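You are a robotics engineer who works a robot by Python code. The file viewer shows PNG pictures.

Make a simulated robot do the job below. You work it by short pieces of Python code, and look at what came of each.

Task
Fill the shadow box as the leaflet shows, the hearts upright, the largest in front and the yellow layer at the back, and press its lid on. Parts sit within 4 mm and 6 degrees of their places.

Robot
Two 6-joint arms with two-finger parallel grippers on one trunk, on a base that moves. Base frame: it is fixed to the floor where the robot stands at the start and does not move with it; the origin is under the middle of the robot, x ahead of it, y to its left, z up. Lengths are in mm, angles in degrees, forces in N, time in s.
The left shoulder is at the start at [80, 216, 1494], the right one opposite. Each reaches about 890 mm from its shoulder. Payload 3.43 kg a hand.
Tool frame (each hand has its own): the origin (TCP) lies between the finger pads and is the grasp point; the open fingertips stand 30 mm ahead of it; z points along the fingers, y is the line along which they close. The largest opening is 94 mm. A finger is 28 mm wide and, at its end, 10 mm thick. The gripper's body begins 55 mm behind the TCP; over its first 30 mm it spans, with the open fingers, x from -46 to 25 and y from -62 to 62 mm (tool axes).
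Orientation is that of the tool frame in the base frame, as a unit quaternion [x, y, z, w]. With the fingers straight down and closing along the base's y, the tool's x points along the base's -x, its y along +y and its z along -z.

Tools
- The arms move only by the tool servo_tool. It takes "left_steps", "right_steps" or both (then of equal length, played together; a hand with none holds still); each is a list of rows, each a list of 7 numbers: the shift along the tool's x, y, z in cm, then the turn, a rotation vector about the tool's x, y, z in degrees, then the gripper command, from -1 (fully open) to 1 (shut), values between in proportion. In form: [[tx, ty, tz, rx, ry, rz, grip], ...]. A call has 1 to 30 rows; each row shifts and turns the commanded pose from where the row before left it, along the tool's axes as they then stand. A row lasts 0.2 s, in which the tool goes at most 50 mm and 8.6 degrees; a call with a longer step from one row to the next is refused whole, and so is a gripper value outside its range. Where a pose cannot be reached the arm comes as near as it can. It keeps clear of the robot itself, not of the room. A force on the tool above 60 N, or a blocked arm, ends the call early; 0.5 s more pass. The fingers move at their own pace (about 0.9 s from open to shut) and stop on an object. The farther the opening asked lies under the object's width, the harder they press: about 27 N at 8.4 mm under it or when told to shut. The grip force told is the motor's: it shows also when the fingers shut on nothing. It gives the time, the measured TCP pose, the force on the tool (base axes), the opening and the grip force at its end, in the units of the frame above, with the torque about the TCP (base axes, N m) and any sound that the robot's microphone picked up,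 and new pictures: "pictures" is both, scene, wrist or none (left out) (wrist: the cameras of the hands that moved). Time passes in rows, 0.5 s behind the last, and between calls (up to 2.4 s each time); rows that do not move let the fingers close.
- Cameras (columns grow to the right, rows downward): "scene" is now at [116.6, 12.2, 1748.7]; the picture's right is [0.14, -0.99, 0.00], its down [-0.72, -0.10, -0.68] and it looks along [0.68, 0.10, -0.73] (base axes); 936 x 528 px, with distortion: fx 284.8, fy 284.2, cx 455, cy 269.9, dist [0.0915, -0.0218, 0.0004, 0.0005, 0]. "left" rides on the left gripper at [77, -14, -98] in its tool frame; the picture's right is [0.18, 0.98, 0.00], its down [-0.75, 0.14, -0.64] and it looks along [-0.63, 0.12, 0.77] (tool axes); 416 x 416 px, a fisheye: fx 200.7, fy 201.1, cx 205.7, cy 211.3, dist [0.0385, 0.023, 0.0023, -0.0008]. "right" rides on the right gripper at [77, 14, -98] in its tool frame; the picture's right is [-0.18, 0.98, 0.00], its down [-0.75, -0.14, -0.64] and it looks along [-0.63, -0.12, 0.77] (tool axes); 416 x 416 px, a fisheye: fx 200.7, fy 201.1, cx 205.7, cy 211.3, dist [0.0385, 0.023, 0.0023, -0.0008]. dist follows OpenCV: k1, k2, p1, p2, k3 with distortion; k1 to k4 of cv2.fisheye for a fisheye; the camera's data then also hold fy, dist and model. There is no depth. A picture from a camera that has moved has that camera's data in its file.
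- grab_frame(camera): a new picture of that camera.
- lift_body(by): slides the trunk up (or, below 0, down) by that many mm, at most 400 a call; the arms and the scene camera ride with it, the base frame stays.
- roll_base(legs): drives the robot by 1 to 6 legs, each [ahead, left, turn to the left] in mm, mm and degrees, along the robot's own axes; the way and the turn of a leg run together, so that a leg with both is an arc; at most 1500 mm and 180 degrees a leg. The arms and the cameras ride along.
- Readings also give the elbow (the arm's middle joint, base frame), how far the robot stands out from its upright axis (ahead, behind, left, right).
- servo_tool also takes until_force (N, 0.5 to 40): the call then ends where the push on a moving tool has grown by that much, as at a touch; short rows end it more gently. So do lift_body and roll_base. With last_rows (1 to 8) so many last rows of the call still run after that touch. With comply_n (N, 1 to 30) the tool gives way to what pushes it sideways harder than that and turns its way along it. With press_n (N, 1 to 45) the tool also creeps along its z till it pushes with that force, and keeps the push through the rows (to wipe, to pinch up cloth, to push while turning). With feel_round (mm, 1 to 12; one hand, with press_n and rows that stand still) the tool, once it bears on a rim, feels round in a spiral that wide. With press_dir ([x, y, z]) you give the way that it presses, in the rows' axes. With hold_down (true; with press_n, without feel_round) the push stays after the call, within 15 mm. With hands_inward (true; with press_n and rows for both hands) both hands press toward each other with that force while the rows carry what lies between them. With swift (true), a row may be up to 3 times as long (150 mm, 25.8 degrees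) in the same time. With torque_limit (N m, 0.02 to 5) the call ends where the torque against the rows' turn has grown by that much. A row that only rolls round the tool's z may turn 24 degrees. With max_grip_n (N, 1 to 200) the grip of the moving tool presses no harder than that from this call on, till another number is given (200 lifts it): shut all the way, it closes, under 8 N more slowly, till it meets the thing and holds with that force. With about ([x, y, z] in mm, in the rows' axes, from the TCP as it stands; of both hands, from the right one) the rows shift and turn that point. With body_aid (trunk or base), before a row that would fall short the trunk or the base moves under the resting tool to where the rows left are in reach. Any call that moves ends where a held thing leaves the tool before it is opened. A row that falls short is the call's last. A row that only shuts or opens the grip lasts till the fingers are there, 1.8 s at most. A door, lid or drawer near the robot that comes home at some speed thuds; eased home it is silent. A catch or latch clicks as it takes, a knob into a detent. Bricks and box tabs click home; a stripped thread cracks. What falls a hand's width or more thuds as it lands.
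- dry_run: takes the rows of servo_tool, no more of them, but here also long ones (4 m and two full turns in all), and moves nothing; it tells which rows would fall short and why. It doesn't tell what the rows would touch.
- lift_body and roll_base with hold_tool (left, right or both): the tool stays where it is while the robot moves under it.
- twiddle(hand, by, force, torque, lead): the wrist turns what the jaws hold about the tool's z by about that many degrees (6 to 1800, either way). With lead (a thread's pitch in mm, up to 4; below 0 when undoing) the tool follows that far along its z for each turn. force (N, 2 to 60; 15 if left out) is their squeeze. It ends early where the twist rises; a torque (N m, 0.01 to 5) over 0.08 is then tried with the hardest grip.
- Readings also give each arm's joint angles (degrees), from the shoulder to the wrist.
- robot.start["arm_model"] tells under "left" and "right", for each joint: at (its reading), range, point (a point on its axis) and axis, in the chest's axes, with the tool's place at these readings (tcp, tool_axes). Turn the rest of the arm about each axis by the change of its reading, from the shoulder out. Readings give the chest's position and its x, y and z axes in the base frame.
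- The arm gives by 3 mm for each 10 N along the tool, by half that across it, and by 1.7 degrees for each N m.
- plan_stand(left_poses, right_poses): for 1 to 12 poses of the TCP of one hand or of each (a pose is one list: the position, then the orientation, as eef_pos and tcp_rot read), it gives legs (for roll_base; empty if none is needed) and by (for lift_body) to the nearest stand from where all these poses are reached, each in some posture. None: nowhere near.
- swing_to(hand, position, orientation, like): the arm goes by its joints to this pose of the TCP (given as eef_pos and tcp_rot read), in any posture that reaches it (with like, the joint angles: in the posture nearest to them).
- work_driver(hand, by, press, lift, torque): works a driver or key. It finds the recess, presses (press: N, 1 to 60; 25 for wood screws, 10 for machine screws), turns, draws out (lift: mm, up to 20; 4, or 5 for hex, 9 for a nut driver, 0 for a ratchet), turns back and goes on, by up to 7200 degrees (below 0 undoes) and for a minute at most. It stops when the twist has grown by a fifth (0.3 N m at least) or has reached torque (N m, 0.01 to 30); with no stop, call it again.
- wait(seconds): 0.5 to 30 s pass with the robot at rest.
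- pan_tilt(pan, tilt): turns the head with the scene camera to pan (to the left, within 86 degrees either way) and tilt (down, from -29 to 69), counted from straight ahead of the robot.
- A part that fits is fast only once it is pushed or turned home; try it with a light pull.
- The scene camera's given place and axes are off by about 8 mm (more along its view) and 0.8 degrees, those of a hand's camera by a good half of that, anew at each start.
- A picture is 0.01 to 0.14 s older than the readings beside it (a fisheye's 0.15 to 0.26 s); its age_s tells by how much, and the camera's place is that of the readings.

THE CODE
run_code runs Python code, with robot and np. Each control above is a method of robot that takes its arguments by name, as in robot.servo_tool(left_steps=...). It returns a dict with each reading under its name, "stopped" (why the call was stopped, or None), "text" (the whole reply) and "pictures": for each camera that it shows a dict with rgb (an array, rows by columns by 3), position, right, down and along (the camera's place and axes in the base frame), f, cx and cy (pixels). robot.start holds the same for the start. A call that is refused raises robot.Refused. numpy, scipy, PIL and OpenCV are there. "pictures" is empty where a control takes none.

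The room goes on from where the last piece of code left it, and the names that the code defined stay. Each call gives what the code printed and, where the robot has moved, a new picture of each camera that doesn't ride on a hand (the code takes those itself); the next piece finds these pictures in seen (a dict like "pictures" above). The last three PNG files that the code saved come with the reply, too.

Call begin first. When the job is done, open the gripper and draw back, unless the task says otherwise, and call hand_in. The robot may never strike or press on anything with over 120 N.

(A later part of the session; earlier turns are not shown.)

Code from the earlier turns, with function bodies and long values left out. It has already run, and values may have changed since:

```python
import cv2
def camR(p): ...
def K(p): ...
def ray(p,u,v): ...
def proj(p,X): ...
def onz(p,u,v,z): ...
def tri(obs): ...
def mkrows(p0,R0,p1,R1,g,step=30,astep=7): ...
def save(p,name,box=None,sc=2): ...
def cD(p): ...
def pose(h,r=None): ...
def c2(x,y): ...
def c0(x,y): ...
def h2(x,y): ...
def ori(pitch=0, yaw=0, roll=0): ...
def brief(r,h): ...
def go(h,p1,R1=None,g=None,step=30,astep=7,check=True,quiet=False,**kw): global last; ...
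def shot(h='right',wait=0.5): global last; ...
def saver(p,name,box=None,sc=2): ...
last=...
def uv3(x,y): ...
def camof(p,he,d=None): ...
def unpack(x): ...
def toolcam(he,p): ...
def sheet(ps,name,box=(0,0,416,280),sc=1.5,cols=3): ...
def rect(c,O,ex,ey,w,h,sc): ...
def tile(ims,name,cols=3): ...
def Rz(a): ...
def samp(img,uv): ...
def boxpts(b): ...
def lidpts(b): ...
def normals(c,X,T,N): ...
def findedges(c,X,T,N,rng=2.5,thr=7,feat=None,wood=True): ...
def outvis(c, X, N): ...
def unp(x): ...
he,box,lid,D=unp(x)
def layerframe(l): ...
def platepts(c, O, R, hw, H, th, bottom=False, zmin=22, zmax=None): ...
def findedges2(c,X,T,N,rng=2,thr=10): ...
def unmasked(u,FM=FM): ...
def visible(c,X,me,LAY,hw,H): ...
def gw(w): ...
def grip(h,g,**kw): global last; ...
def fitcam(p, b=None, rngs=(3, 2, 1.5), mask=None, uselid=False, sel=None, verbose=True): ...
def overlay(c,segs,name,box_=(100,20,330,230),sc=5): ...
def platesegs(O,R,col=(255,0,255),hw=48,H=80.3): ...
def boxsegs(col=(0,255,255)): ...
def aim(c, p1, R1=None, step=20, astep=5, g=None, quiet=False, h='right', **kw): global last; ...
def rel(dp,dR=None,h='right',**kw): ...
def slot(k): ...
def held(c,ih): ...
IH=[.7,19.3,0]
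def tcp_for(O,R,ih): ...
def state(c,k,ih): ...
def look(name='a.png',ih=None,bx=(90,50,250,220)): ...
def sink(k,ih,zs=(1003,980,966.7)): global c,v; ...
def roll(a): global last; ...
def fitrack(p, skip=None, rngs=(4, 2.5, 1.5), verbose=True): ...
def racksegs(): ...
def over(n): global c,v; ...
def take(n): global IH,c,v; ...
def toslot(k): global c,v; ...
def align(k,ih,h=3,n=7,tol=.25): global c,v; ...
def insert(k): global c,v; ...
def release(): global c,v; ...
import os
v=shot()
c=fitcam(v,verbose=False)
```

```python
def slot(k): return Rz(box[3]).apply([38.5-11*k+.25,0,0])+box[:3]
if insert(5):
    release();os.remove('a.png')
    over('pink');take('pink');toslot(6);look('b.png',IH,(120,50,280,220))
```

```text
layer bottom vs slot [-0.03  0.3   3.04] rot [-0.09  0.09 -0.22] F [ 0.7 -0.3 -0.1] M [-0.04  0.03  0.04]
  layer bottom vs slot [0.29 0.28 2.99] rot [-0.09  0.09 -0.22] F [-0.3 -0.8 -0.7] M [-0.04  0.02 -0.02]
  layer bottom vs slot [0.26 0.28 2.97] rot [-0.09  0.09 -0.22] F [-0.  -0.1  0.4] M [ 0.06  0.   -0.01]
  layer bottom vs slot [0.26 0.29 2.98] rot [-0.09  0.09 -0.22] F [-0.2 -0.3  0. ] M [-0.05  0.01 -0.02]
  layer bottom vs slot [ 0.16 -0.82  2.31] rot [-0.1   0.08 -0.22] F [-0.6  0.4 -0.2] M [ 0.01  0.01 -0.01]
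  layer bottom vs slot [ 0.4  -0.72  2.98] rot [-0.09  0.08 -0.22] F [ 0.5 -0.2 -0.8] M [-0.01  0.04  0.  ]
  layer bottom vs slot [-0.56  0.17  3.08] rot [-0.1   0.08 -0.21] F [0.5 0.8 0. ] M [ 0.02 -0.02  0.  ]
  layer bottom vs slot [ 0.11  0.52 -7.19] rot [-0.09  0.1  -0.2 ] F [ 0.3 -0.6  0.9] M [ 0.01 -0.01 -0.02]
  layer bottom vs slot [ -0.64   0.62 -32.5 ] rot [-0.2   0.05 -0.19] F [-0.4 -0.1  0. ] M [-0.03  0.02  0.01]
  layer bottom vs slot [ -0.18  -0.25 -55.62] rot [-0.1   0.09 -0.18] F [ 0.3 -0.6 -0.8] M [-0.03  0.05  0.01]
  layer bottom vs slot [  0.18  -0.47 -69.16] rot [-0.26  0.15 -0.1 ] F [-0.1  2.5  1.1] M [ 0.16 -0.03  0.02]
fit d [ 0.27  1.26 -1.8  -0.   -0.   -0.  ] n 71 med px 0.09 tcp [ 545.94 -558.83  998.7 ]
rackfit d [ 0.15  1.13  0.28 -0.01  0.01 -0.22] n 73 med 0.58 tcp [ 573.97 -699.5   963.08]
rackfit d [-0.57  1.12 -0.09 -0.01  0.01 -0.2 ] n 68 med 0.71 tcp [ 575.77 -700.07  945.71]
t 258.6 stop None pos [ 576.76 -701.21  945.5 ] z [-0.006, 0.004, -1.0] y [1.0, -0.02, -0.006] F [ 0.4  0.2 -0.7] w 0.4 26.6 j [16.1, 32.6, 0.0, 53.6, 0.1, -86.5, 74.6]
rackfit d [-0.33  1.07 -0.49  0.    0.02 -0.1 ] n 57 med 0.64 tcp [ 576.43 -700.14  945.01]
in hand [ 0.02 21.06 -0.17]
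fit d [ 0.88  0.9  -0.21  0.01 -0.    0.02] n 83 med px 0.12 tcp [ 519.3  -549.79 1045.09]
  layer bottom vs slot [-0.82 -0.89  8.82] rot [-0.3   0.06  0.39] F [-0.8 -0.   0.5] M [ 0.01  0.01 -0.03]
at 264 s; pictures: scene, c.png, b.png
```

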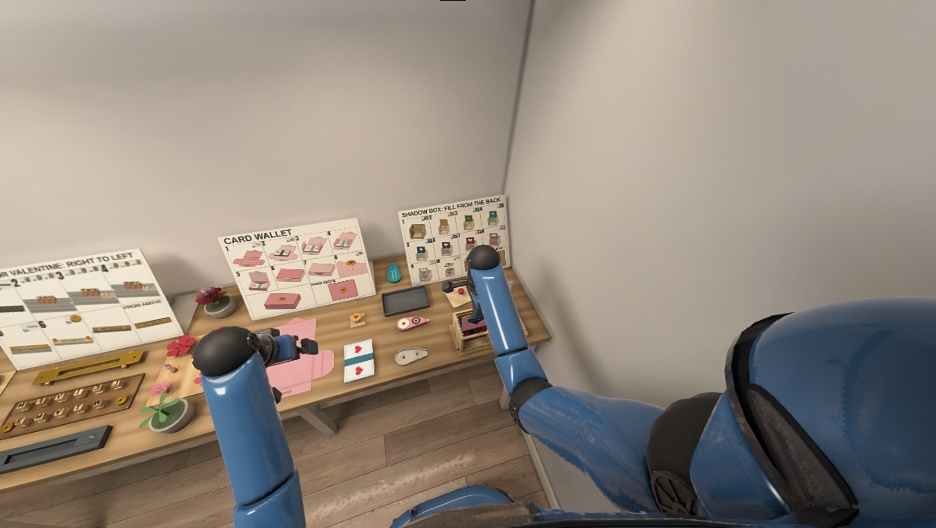

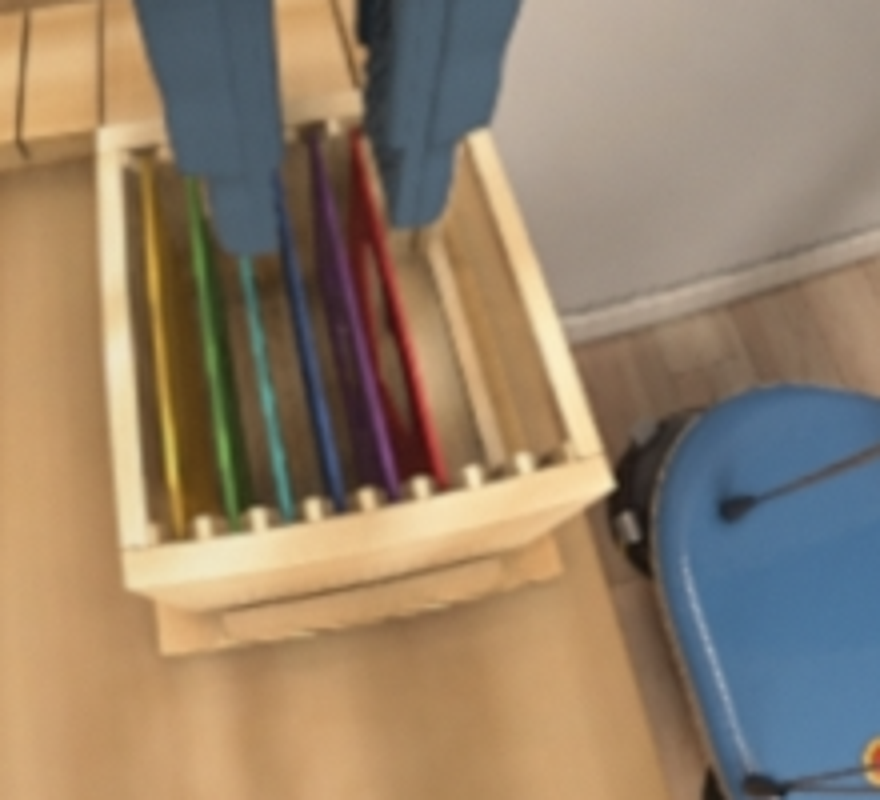

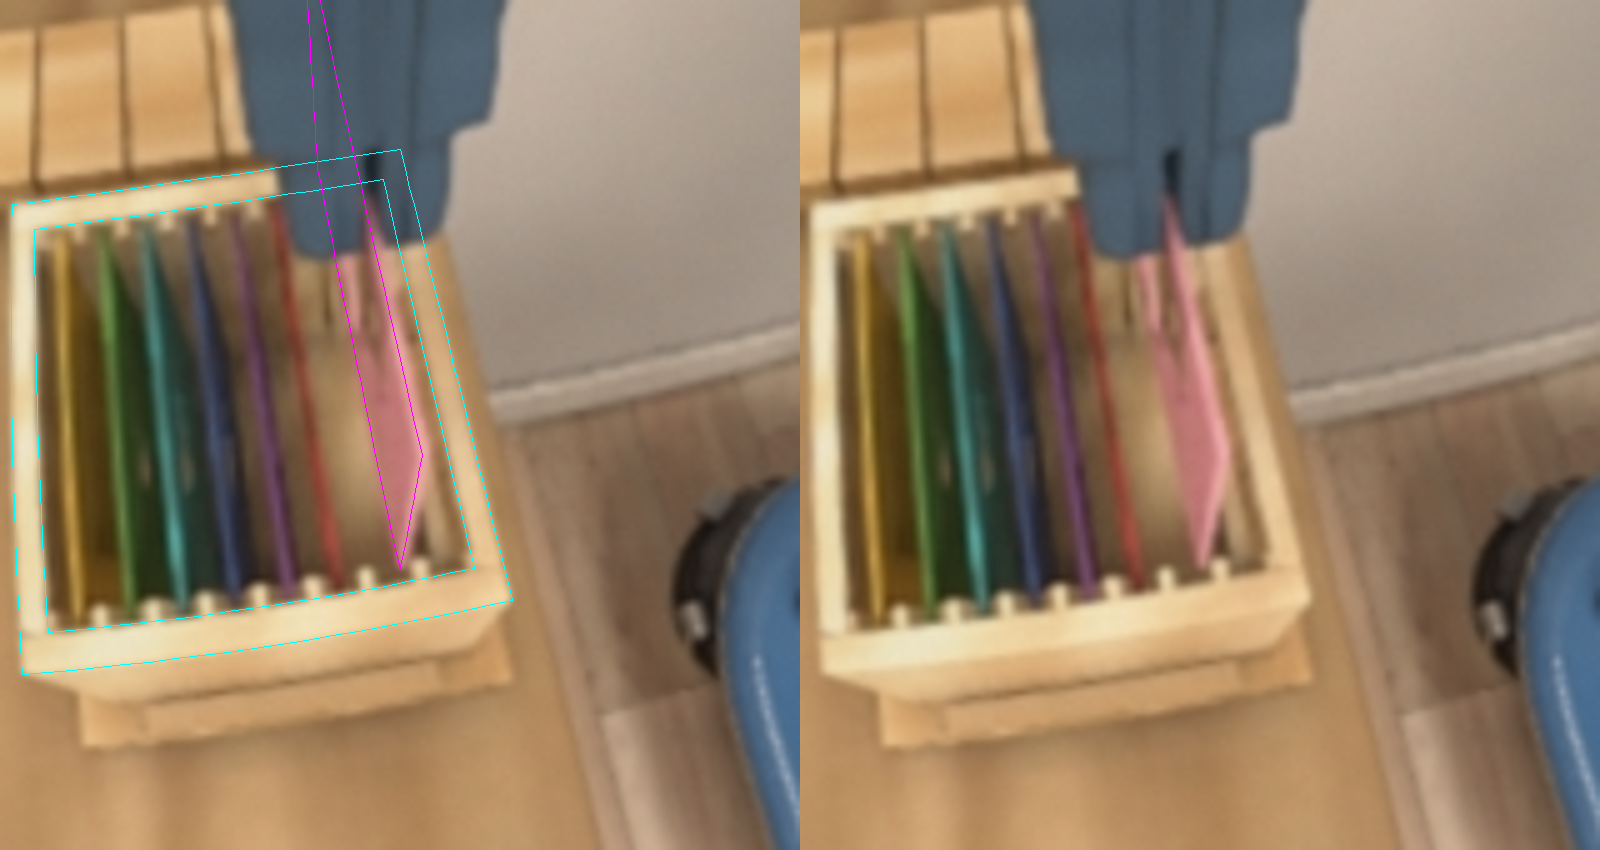

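```python
if insert(6):
    release();os.remove('a.png')
    roll(130);over('white');overlay(c,racksegs(),'a.png',(40,0,380,230),3);take('white');roll(-145);toslot(7);look('b.png',IH,(130,50,290,220))
```

```text
layer bottom vs slot [0.   1.72 2.8 ] rot [ 0.2   0.02 -0.19] F [-0.  -0.6 -0.3] M [ 0.01 -0.01  0.04]
  layer bottom vs slot [0.03 0.6  3.58] rot [ 0.21  0.02 -0.2 ] F [ 0.7  0.1 -0.6] M [ 0.01 -0.03  0.  ]
  layer bottom vs slot [0.38 0.1  2.87] rot [ 0.2   0.02 -0.18] F [-0.4 -0.3 -0.4] M [ 0.01 -0.04 -0.01]
  layer bottom vs slot [ 0.48  0.22 -7.1 ] rot [ 0.19  0.02 -0.19] F [-0.1 -0.3  0.5] M [-0.01  0.01  0.  ]
  layer bottom vs slot [  0.69  -0.61 -33.73] rot [ 0.19  0.02 -0.17] F [-0.5  0.4  0.9] M [-0.01  0.04  0.05]
  layer bottom vs slot [  0.78  -0.48 -56.36] rot [ 0.24 -0.44 -0.15] F [ 0.   0.7 -1.1] M [0.01 0.03 0.  ]
  layer bottom vs slot [ -0.16   0.11 -70.22] rot [ 0.24 -0.44 -0.13] F [0.2 0.4 0.5] M [ 0.01 -0.01  0.04]
fit d [-0.82 -1.09 -0.67 -0.    0.01  0.05] n 72 med px 0.10 tcp [ 546.1  -557.64 1000.43]
roll None [ 108.11 -331.32    0.  ] 47.4
rackfit d [-0.71  1.41  0.15 -0.02  0.04 -0.08] n 52 med 0.46 tcp [ 673.4  -701.53  964.25]
rackfit d [ 0.78  0.33  0.24 -0.01  0.04 -0.04] n 37 med 0.30 tcp [ 675.24 -702.7   945.84]
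t 288.1 stop None pos [ 674.82 -702.98  946.3 ] z [-0.004, 0.0, -1.0] y [1.0, -0.018, -0.004] F [ 0.7  0.9 -0.2] w 0.7 27.3 j [17.2, 26.1, 0.0, 64.6, 0.0, -91.0, 73.4]
rackfit d [-0.62  0.26 -0.6  -0.03  0.   -0.08] n 36 med 0.40 tcp [ 674.27 -702.65  945.7 ]
in hand [ 0.68 21.47  0.01]
roll None [ -36.34 -331.      0.  ] 47.7
fit d [ 0.86  0.66 -0.87  0.    0.01  0.05] n 79 med px 0.11 tcp [ 508.89 -549.68 1044.03]
  layer bottom vs slot [-0.06  0.02  7.35] rot [-0.1  -0.03 -0.04] F [-0.2  0.4  0.1] M [-0.01  0.01  0.02]
at 297 s; pictures: scene, c.png, a.png, b.png
```

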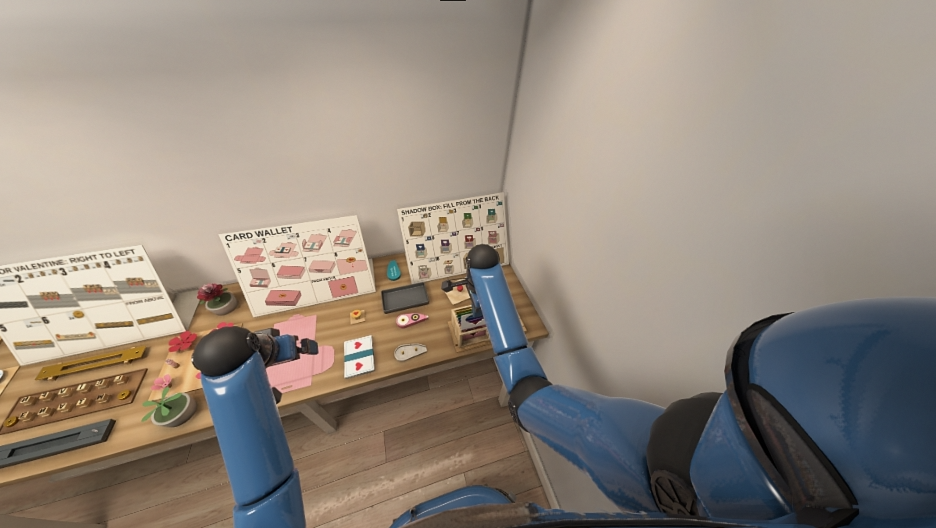

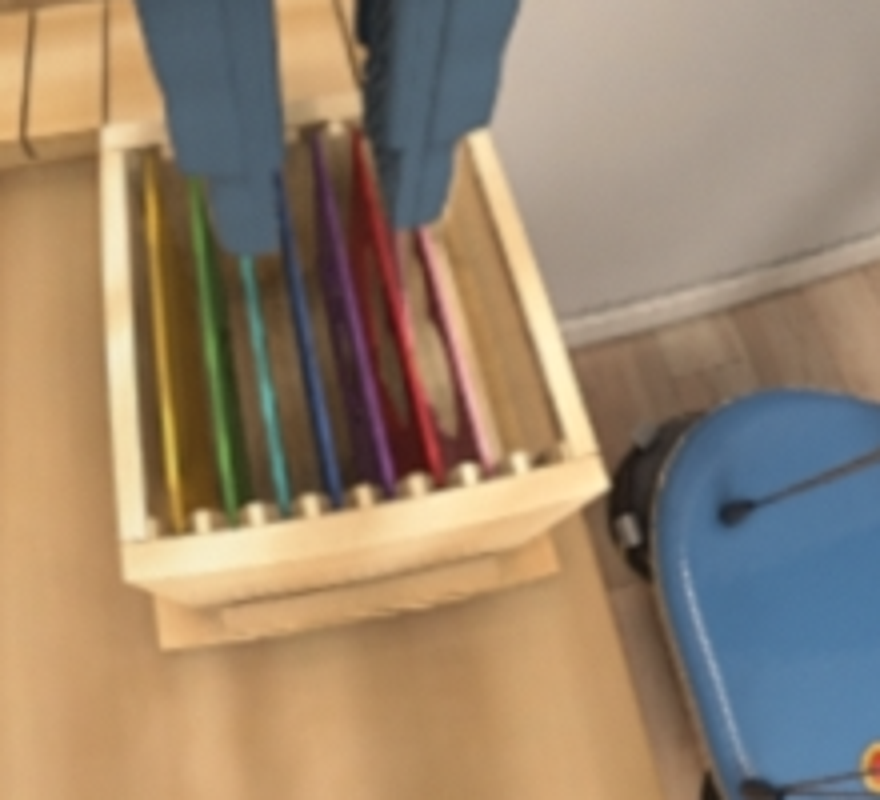

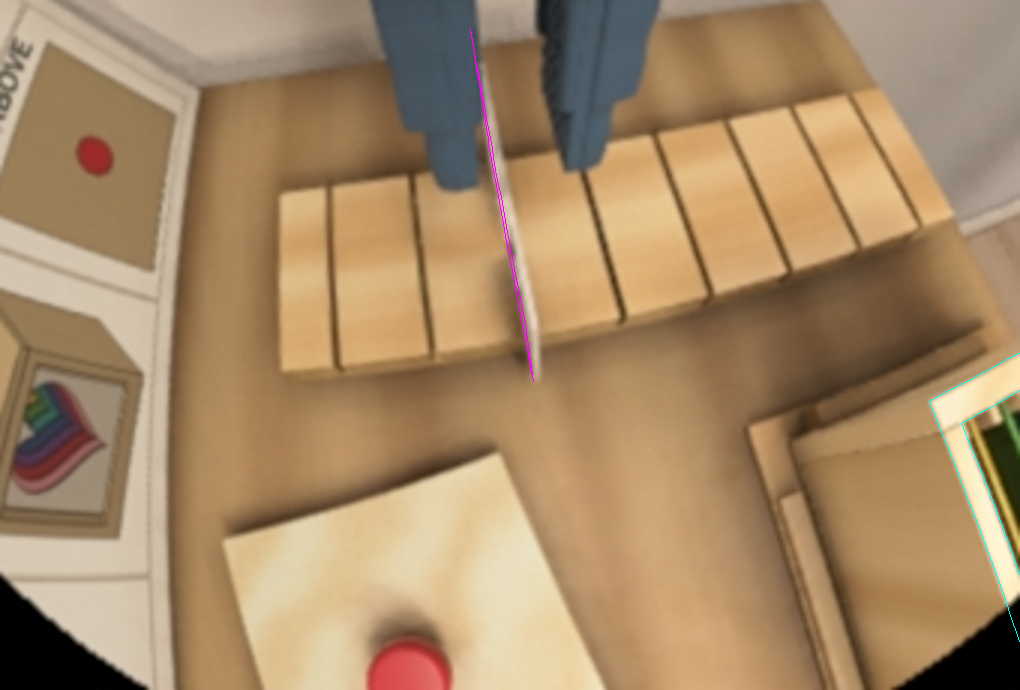

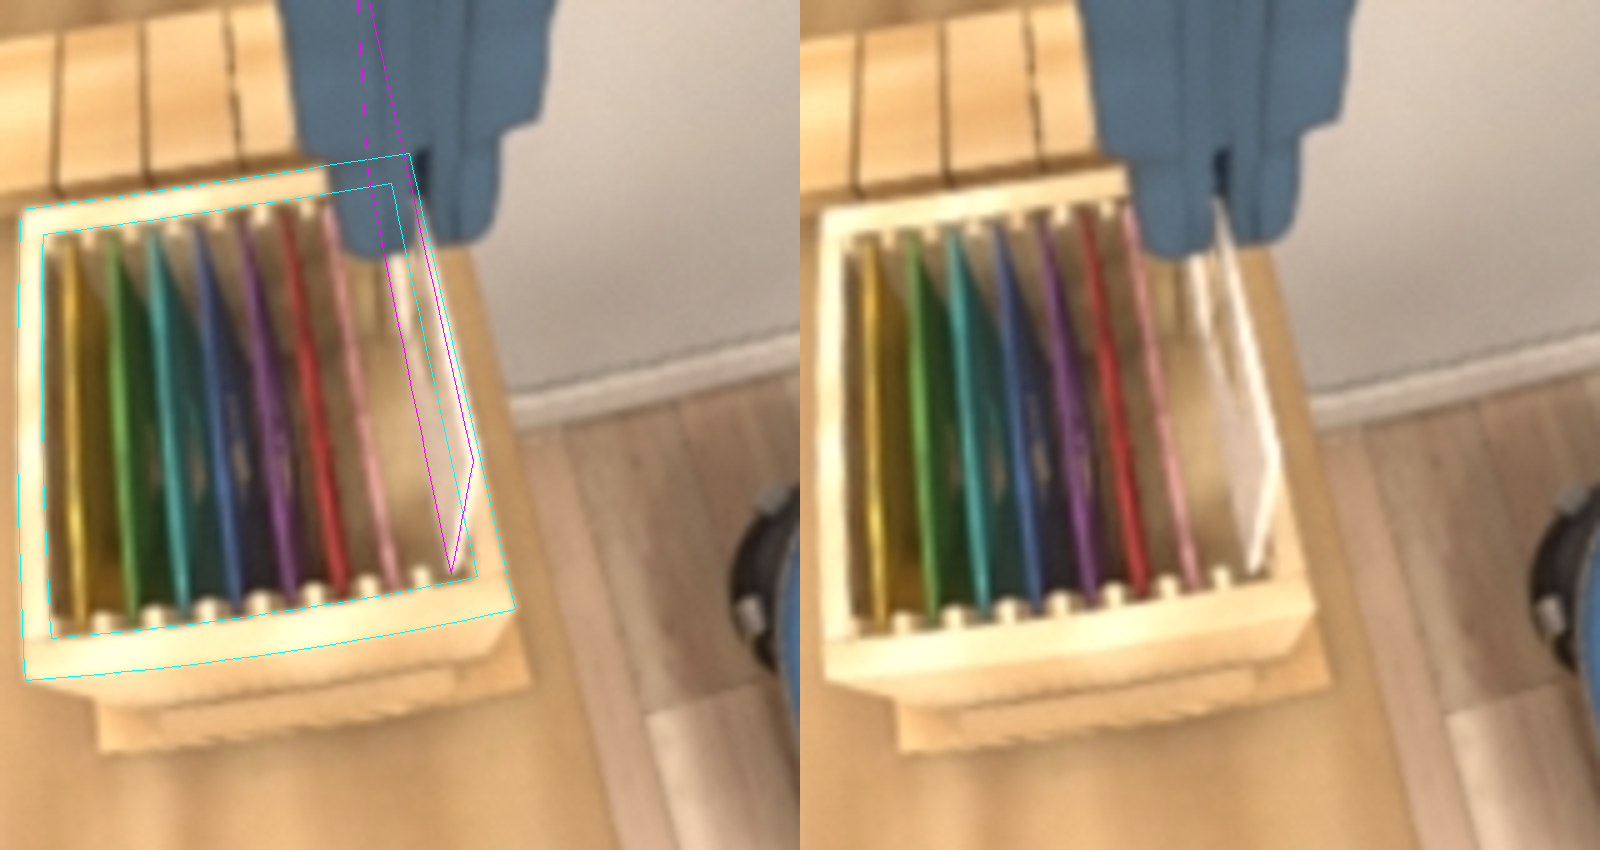

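```python
fitcam0=fitcam
def fitcam(p,**kw): return fitcam0(p,sel=lambda c,X: X[:,0]>box[0]-41,**kw)
c=fitcam(v);state(c,7,IH)
ok=insert(7)
fitcam=fitcam0
if ok: release()
```

```text
fit d [ 0.73  0.71 -0.65  0.01  0.    0.04] n 67 med px 0.11 tcp [ 508.76 -549.62 1044.25]
  layer bottom vs slot [-0.19  0.09  7.57] rot [-0.09 -0.04 -0.05] F [-0.2  0.4  0.1] M [-0.01  0.01  0.02]
  layer bottom vs slot [0.31 0.17 2.86] rot [-0.11 -0.05 -0.06] F [-0.4  0.4  0.6] M [ 0.02 -0.01 -0.01]
t 299.5 stop stopped in row 7 (right hand): the force on the tool changed by as much as was asked; the commanded pose now lies on the row's line, as far along as the tool got pos [ 508.98 -548.4  1032.4 ] z [-0.0, -0.004, -1.0] y [1.0, -0.018, -0.0] F [-1.4 -0.1  0.8] w 0.6 27.1 j [-0.3, 19.2, 0.0, 91.0, -0.2, -110.0, 90.9]
  layer bottom vs slot [ 0.61  0.26 -3.66] rot [-0.11 -0.04 -0.03] F [ 0.3  0.3 -0.9] M [-0.02 -0.01 -0.01]
at 300 s; pictures: scene, a.png
```

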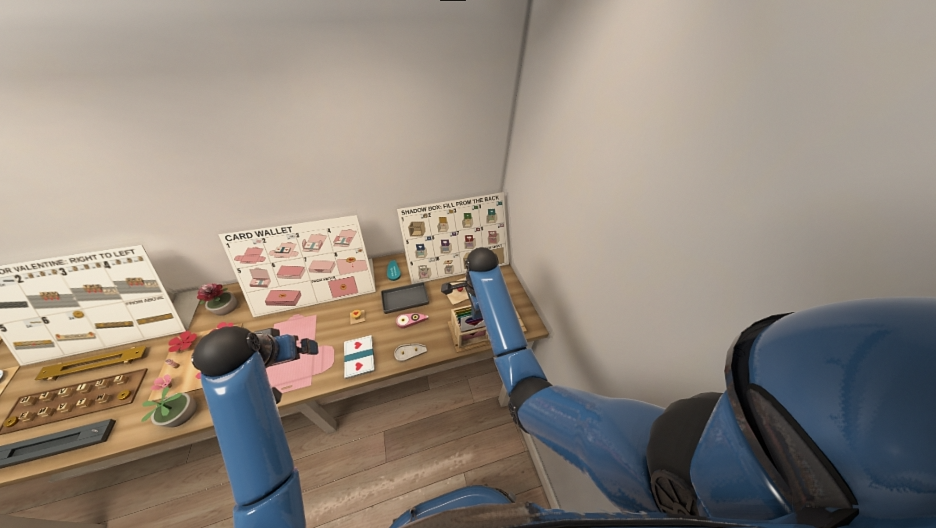

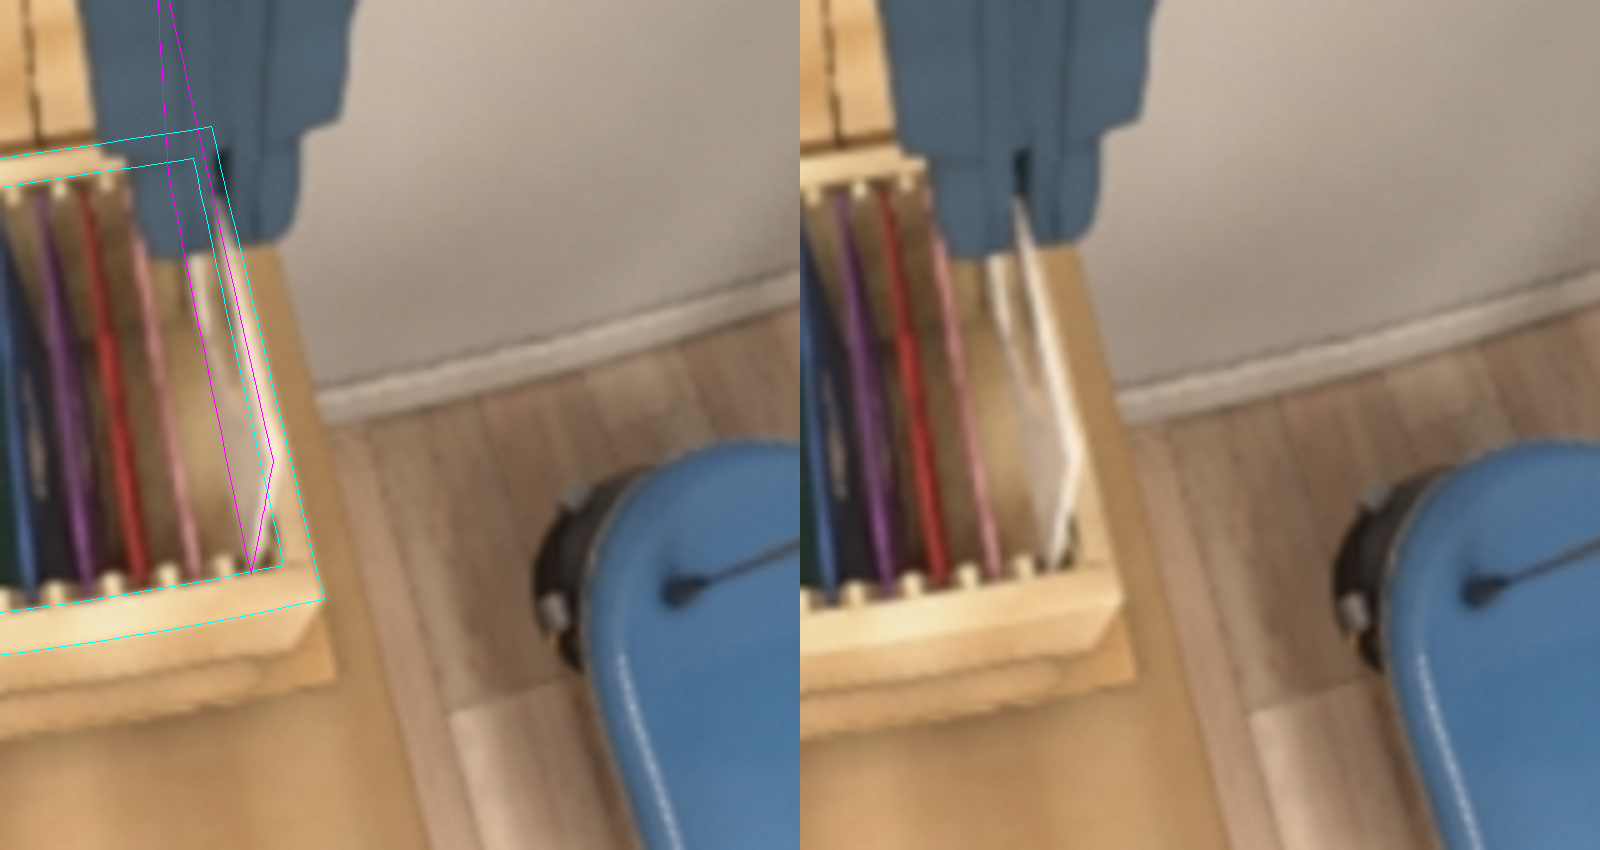

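```python
def fitcam(p,**kw): return fitcam0(p,sel=lambda c,X: X[:,0]>box[0]-41,**kw)
rel([-0.9,-0.1,0],quiet=True)
v=shot();c=fitcam(v,verbose=False);state(c,7,IH)
r=rel([0,0,-7],step=1,until_force=2,quiet=True)
v=shot();c=fitcam(v,verbose=False);state(c,7,IH)
ok=(not r['stopped']) and sink(7,IH,(1003,980,966.3))
look('a.png',IH,(130,50,290,220))
fitcam=fitcam0
if ok: release()
```

```text
layer bottom vs slot [-0.14  0.78 -2.78] rot [-0.1  -0.04 -0.04] F [-0.8  0.  -0.4] M [-0.01 -0.01  0.02]
t 302.0 stop stopped in row 3 (right hand): the force on the tool changed by as much as was asked; the commanded pose now lies on the row's line, as far along as the tool got pos [ 508.75 -548.75 1033.1 ] z [-0.0, -0.004, -1.0] y [1.0, -0.018, -0.0] F [-0.3 -0.9 -0.1] w 0.6 27.2 j [-0.4, 19.0, 0.0, 91.3, -0.2, -110.1, 91.0]
  layer bottom vs slot [-0.66  0.58 -3.52] rot [-0.11 -0.03 -0.03] F [ 0.4 -0.3 -0.3] M [-0.01  0.02  0.03]
at 303 s; pictures: scene, a.png
```

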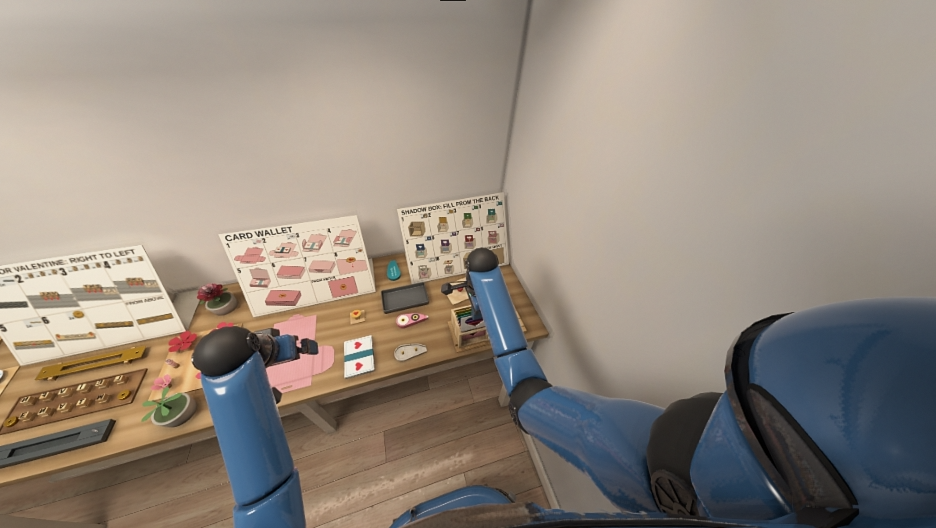

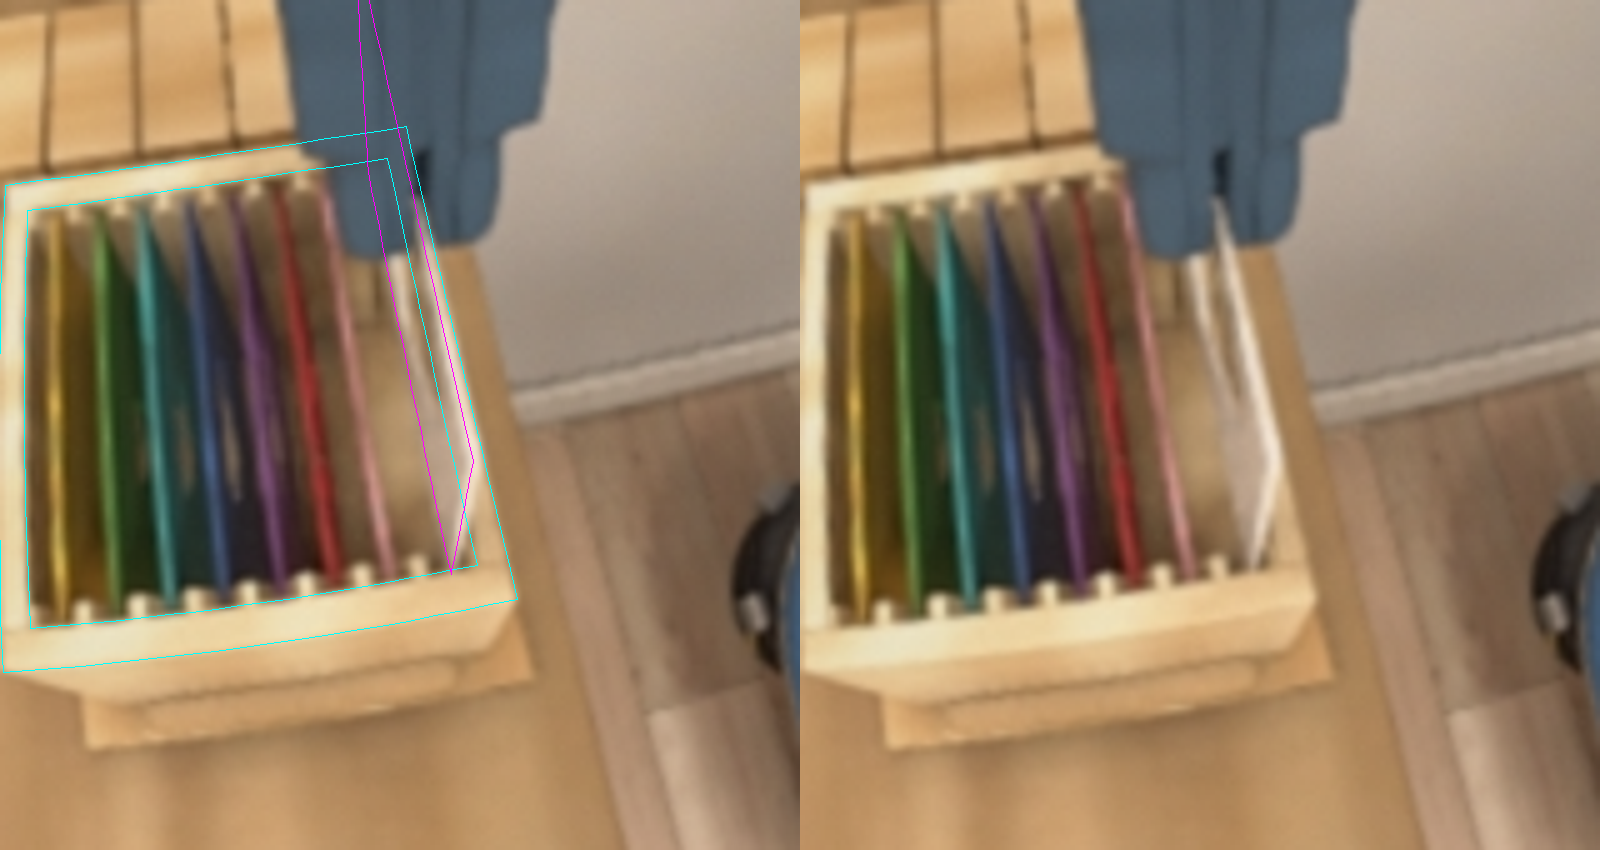

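```python
def fitcam(p,**kw): return fitcam0(p,sel=lambda c,X: X[:,0]>box[0]-41,**kw)
for attempt in range(3):
    for i in range(6):
        e=Rz(box[3]).inv().apply(held(c,IH)[0]-slot(7))
        if i and abs(e[0])<.25 and abs(e[1])<.45: break
        rel([-.8*e[0],-.8*e[1],-1.5-e[2] if i==0 else 0],quiet=True)
        v=shot();c=fitcam(v,verbose=False);state(c,7,IH)
    r=rel([0,0,-8],step=1,until_force=3,quiet=True)
    v=shot();c=fitcam(v,verbose=False);state(c,7,IH)
    if not r['stopped']: break
ok=(not r['stopped']) and sink(7,IH,(1003,980,966.3))
look('a.png',IH,(130,50,290,220))
fitcam=fitcam0
if ok: release()
```

```text
layer bottom vs slot [-0.31  0.63 -1.51] rot [-0.1  -0.04 -0.05] F [-0.4  0.4  0.6] M [-0.01 -0.02  0.  ]
  layer bottom vs slot [ 0.74 -0.68 -1.85] rot [-0.1  -0.04 -0.04] F [ 0.7 -0.  -0.5] M [-0.01  0.01  0.02]
  layer bottom vs slot [-0.21 -0.3  -1.28] rot [-0.1  -0.05 -0.03] F [ 0.3 -0.2  0.5] M [0.   0.03 0.  ]
  layer bottom vs slot [-0.56  0.24 -9.61] rot [-0.1  -0.03 -0.04] F [ 0.9  0.8 -0.8] M [-0.   -0.03  0.03]
  layer bottom vs slot [ -0.58  -0.05 -34.34] rot [-0.1  -0.04  0.04] F [-0.6 -0.7 -0.1] M [-0.02  0.04  0.  ]
  layer bottom vs slot [ -0.85   0.28 -56.55] rot [-0.09 -0.03  0.03] F [ 0.6  0.  -0.2] M [-0.01  0.    0.02]
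  layer bottom vs slot [ -0.69  -0.72 -70.14] rot [-0.09 -0.04  0.  ] F [0.1 0.6 0.2] M [ 0.01 -0.01  0.02]
fit d [ 0.56 -0.19  0.61 -0.02 -0.01 -0.  ] n 77 med px 0.08 tcp [ 546.66 -561.65 1000.91]
at 317 s; pictures: scene, a.png, c.png
```

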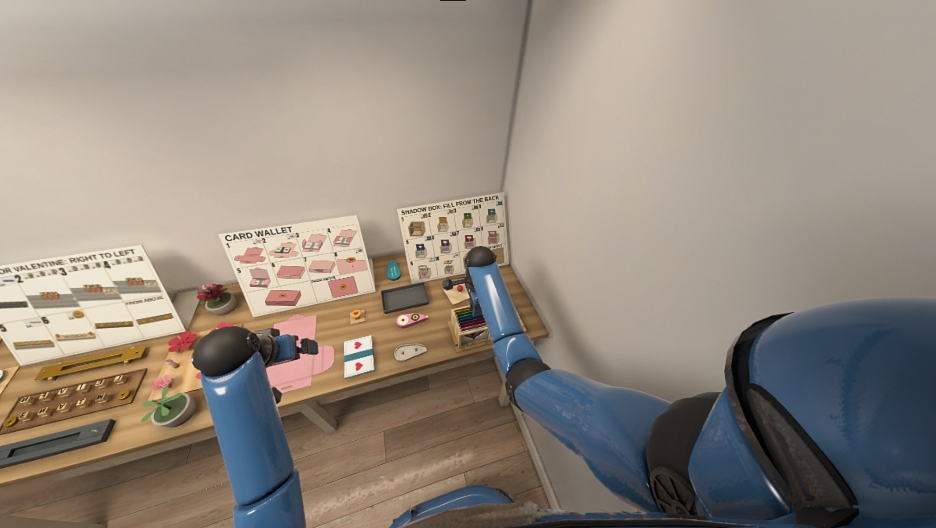

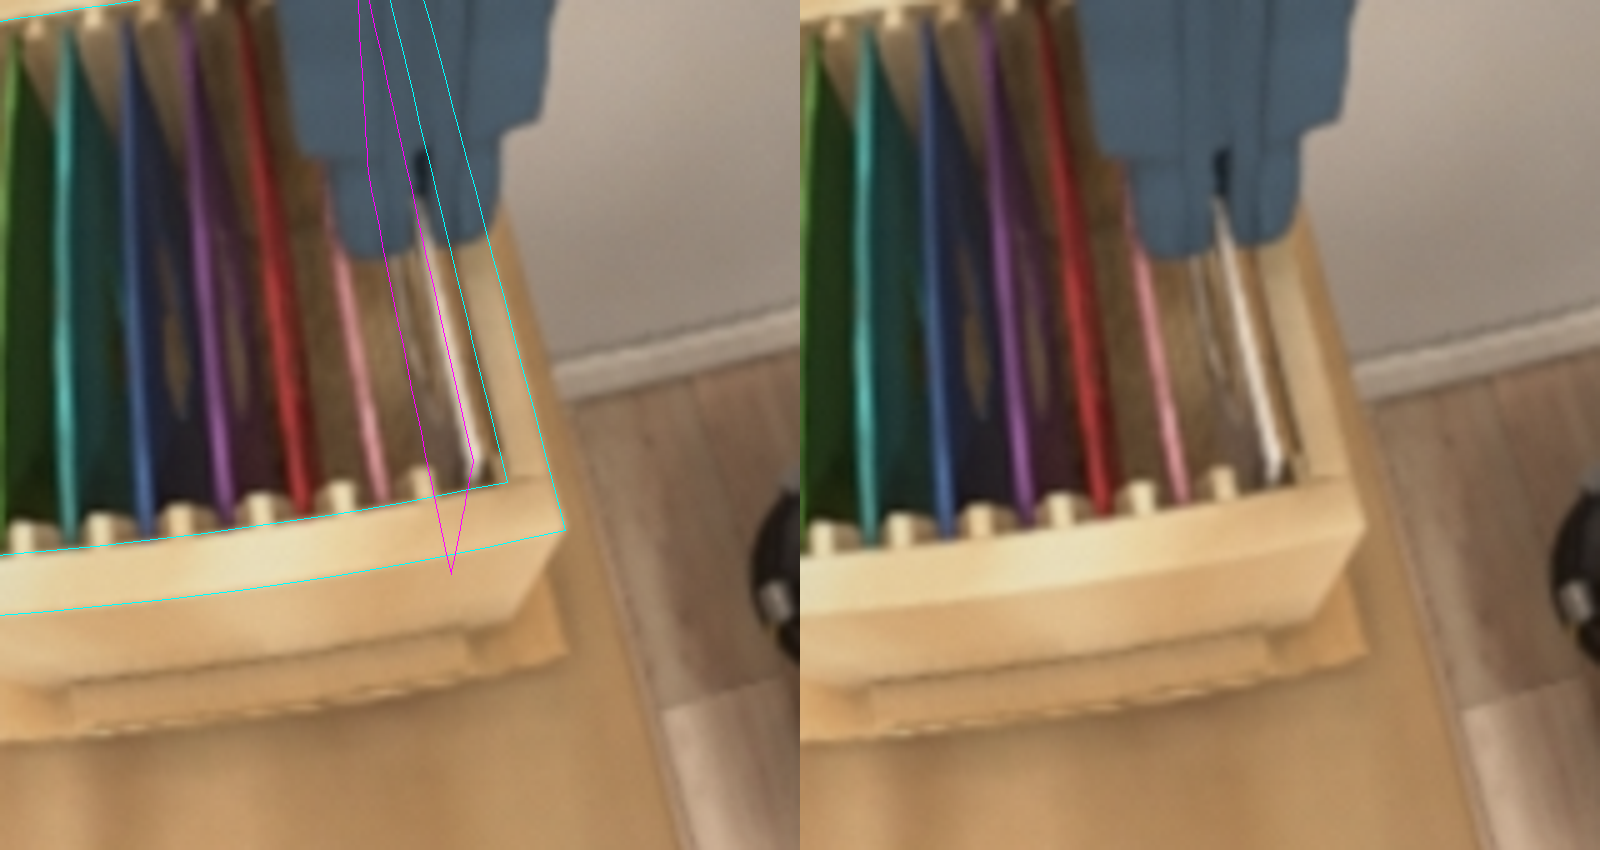

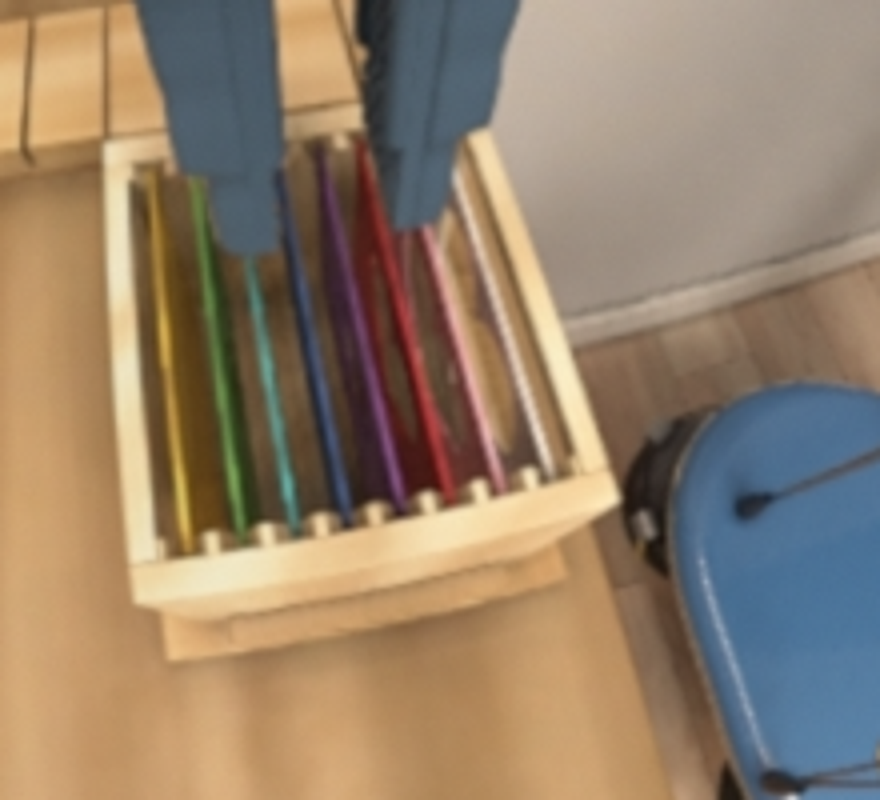

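```python
go('right',[545,-555,1010],ori(0,-45),g=-1.,quiet=True)
go('right',[560,-555,1000],ori(35,0));v=shot();cf1=fitcam(v)
overlay(cf1,[],'a.png',(110,10,330,220),5)
go('right',[620,-555,985],ori(0,0));v=shot();cf2=fitcam(v)
overlay(cf2,[],'b.png',(70,0,330,220),4)
cols=[]
for k in range(8):
    S=slot(k)-[.25,0,0]
    a=rect(cf1,S+[-1,0,-3],Rz(box[3]).apply([0,-1,0]),[0,0,-1],110,16,8)
    cv2.line(a,(0,40),(60,40),(0,255,255),1);cv2.line(a,(820,40),(880,40),(0,255,255),1);cols.append(a)
tile(cols,'c.png',1)
```

```text
t 321.1 stop None pos [ 558.01 -554.53 1000.4 ] z [0.581, -0.003, -0.814] y [0.001, 1.0, -0.002] F [-0.1  0.7  0.7] w 93.8 0.0 j [0.6, 6.5, 0.0, 95.5, 0.4, -66.6, -1.1]
fit d [ 0.8  -1.13 -0.26 -0.01 -0.02  0.05] n 91 med px 0.10 tcp [ 559.17 -555.61 1000.24]
t 323.6 stop None pos [ 620.41 -555.64  984.8 ] z [-0.005, -0.002, -1.0] y [0.001, 1.0, -0.002] F [ 0.1  0.1 -0.4] w 93.8 0.1 j [0.4, 40.3, 0.0, 46.9, -0.1, -87.6, -0.7]
fit d [ 0.85 -0.58 -1.1   0.01 -0.01  0.06] n 92 med px 0.12 tcp [ 621.34 -556.02  984.  ]
at 324 s; pictures: scene, a.png, b.png, c.png
```

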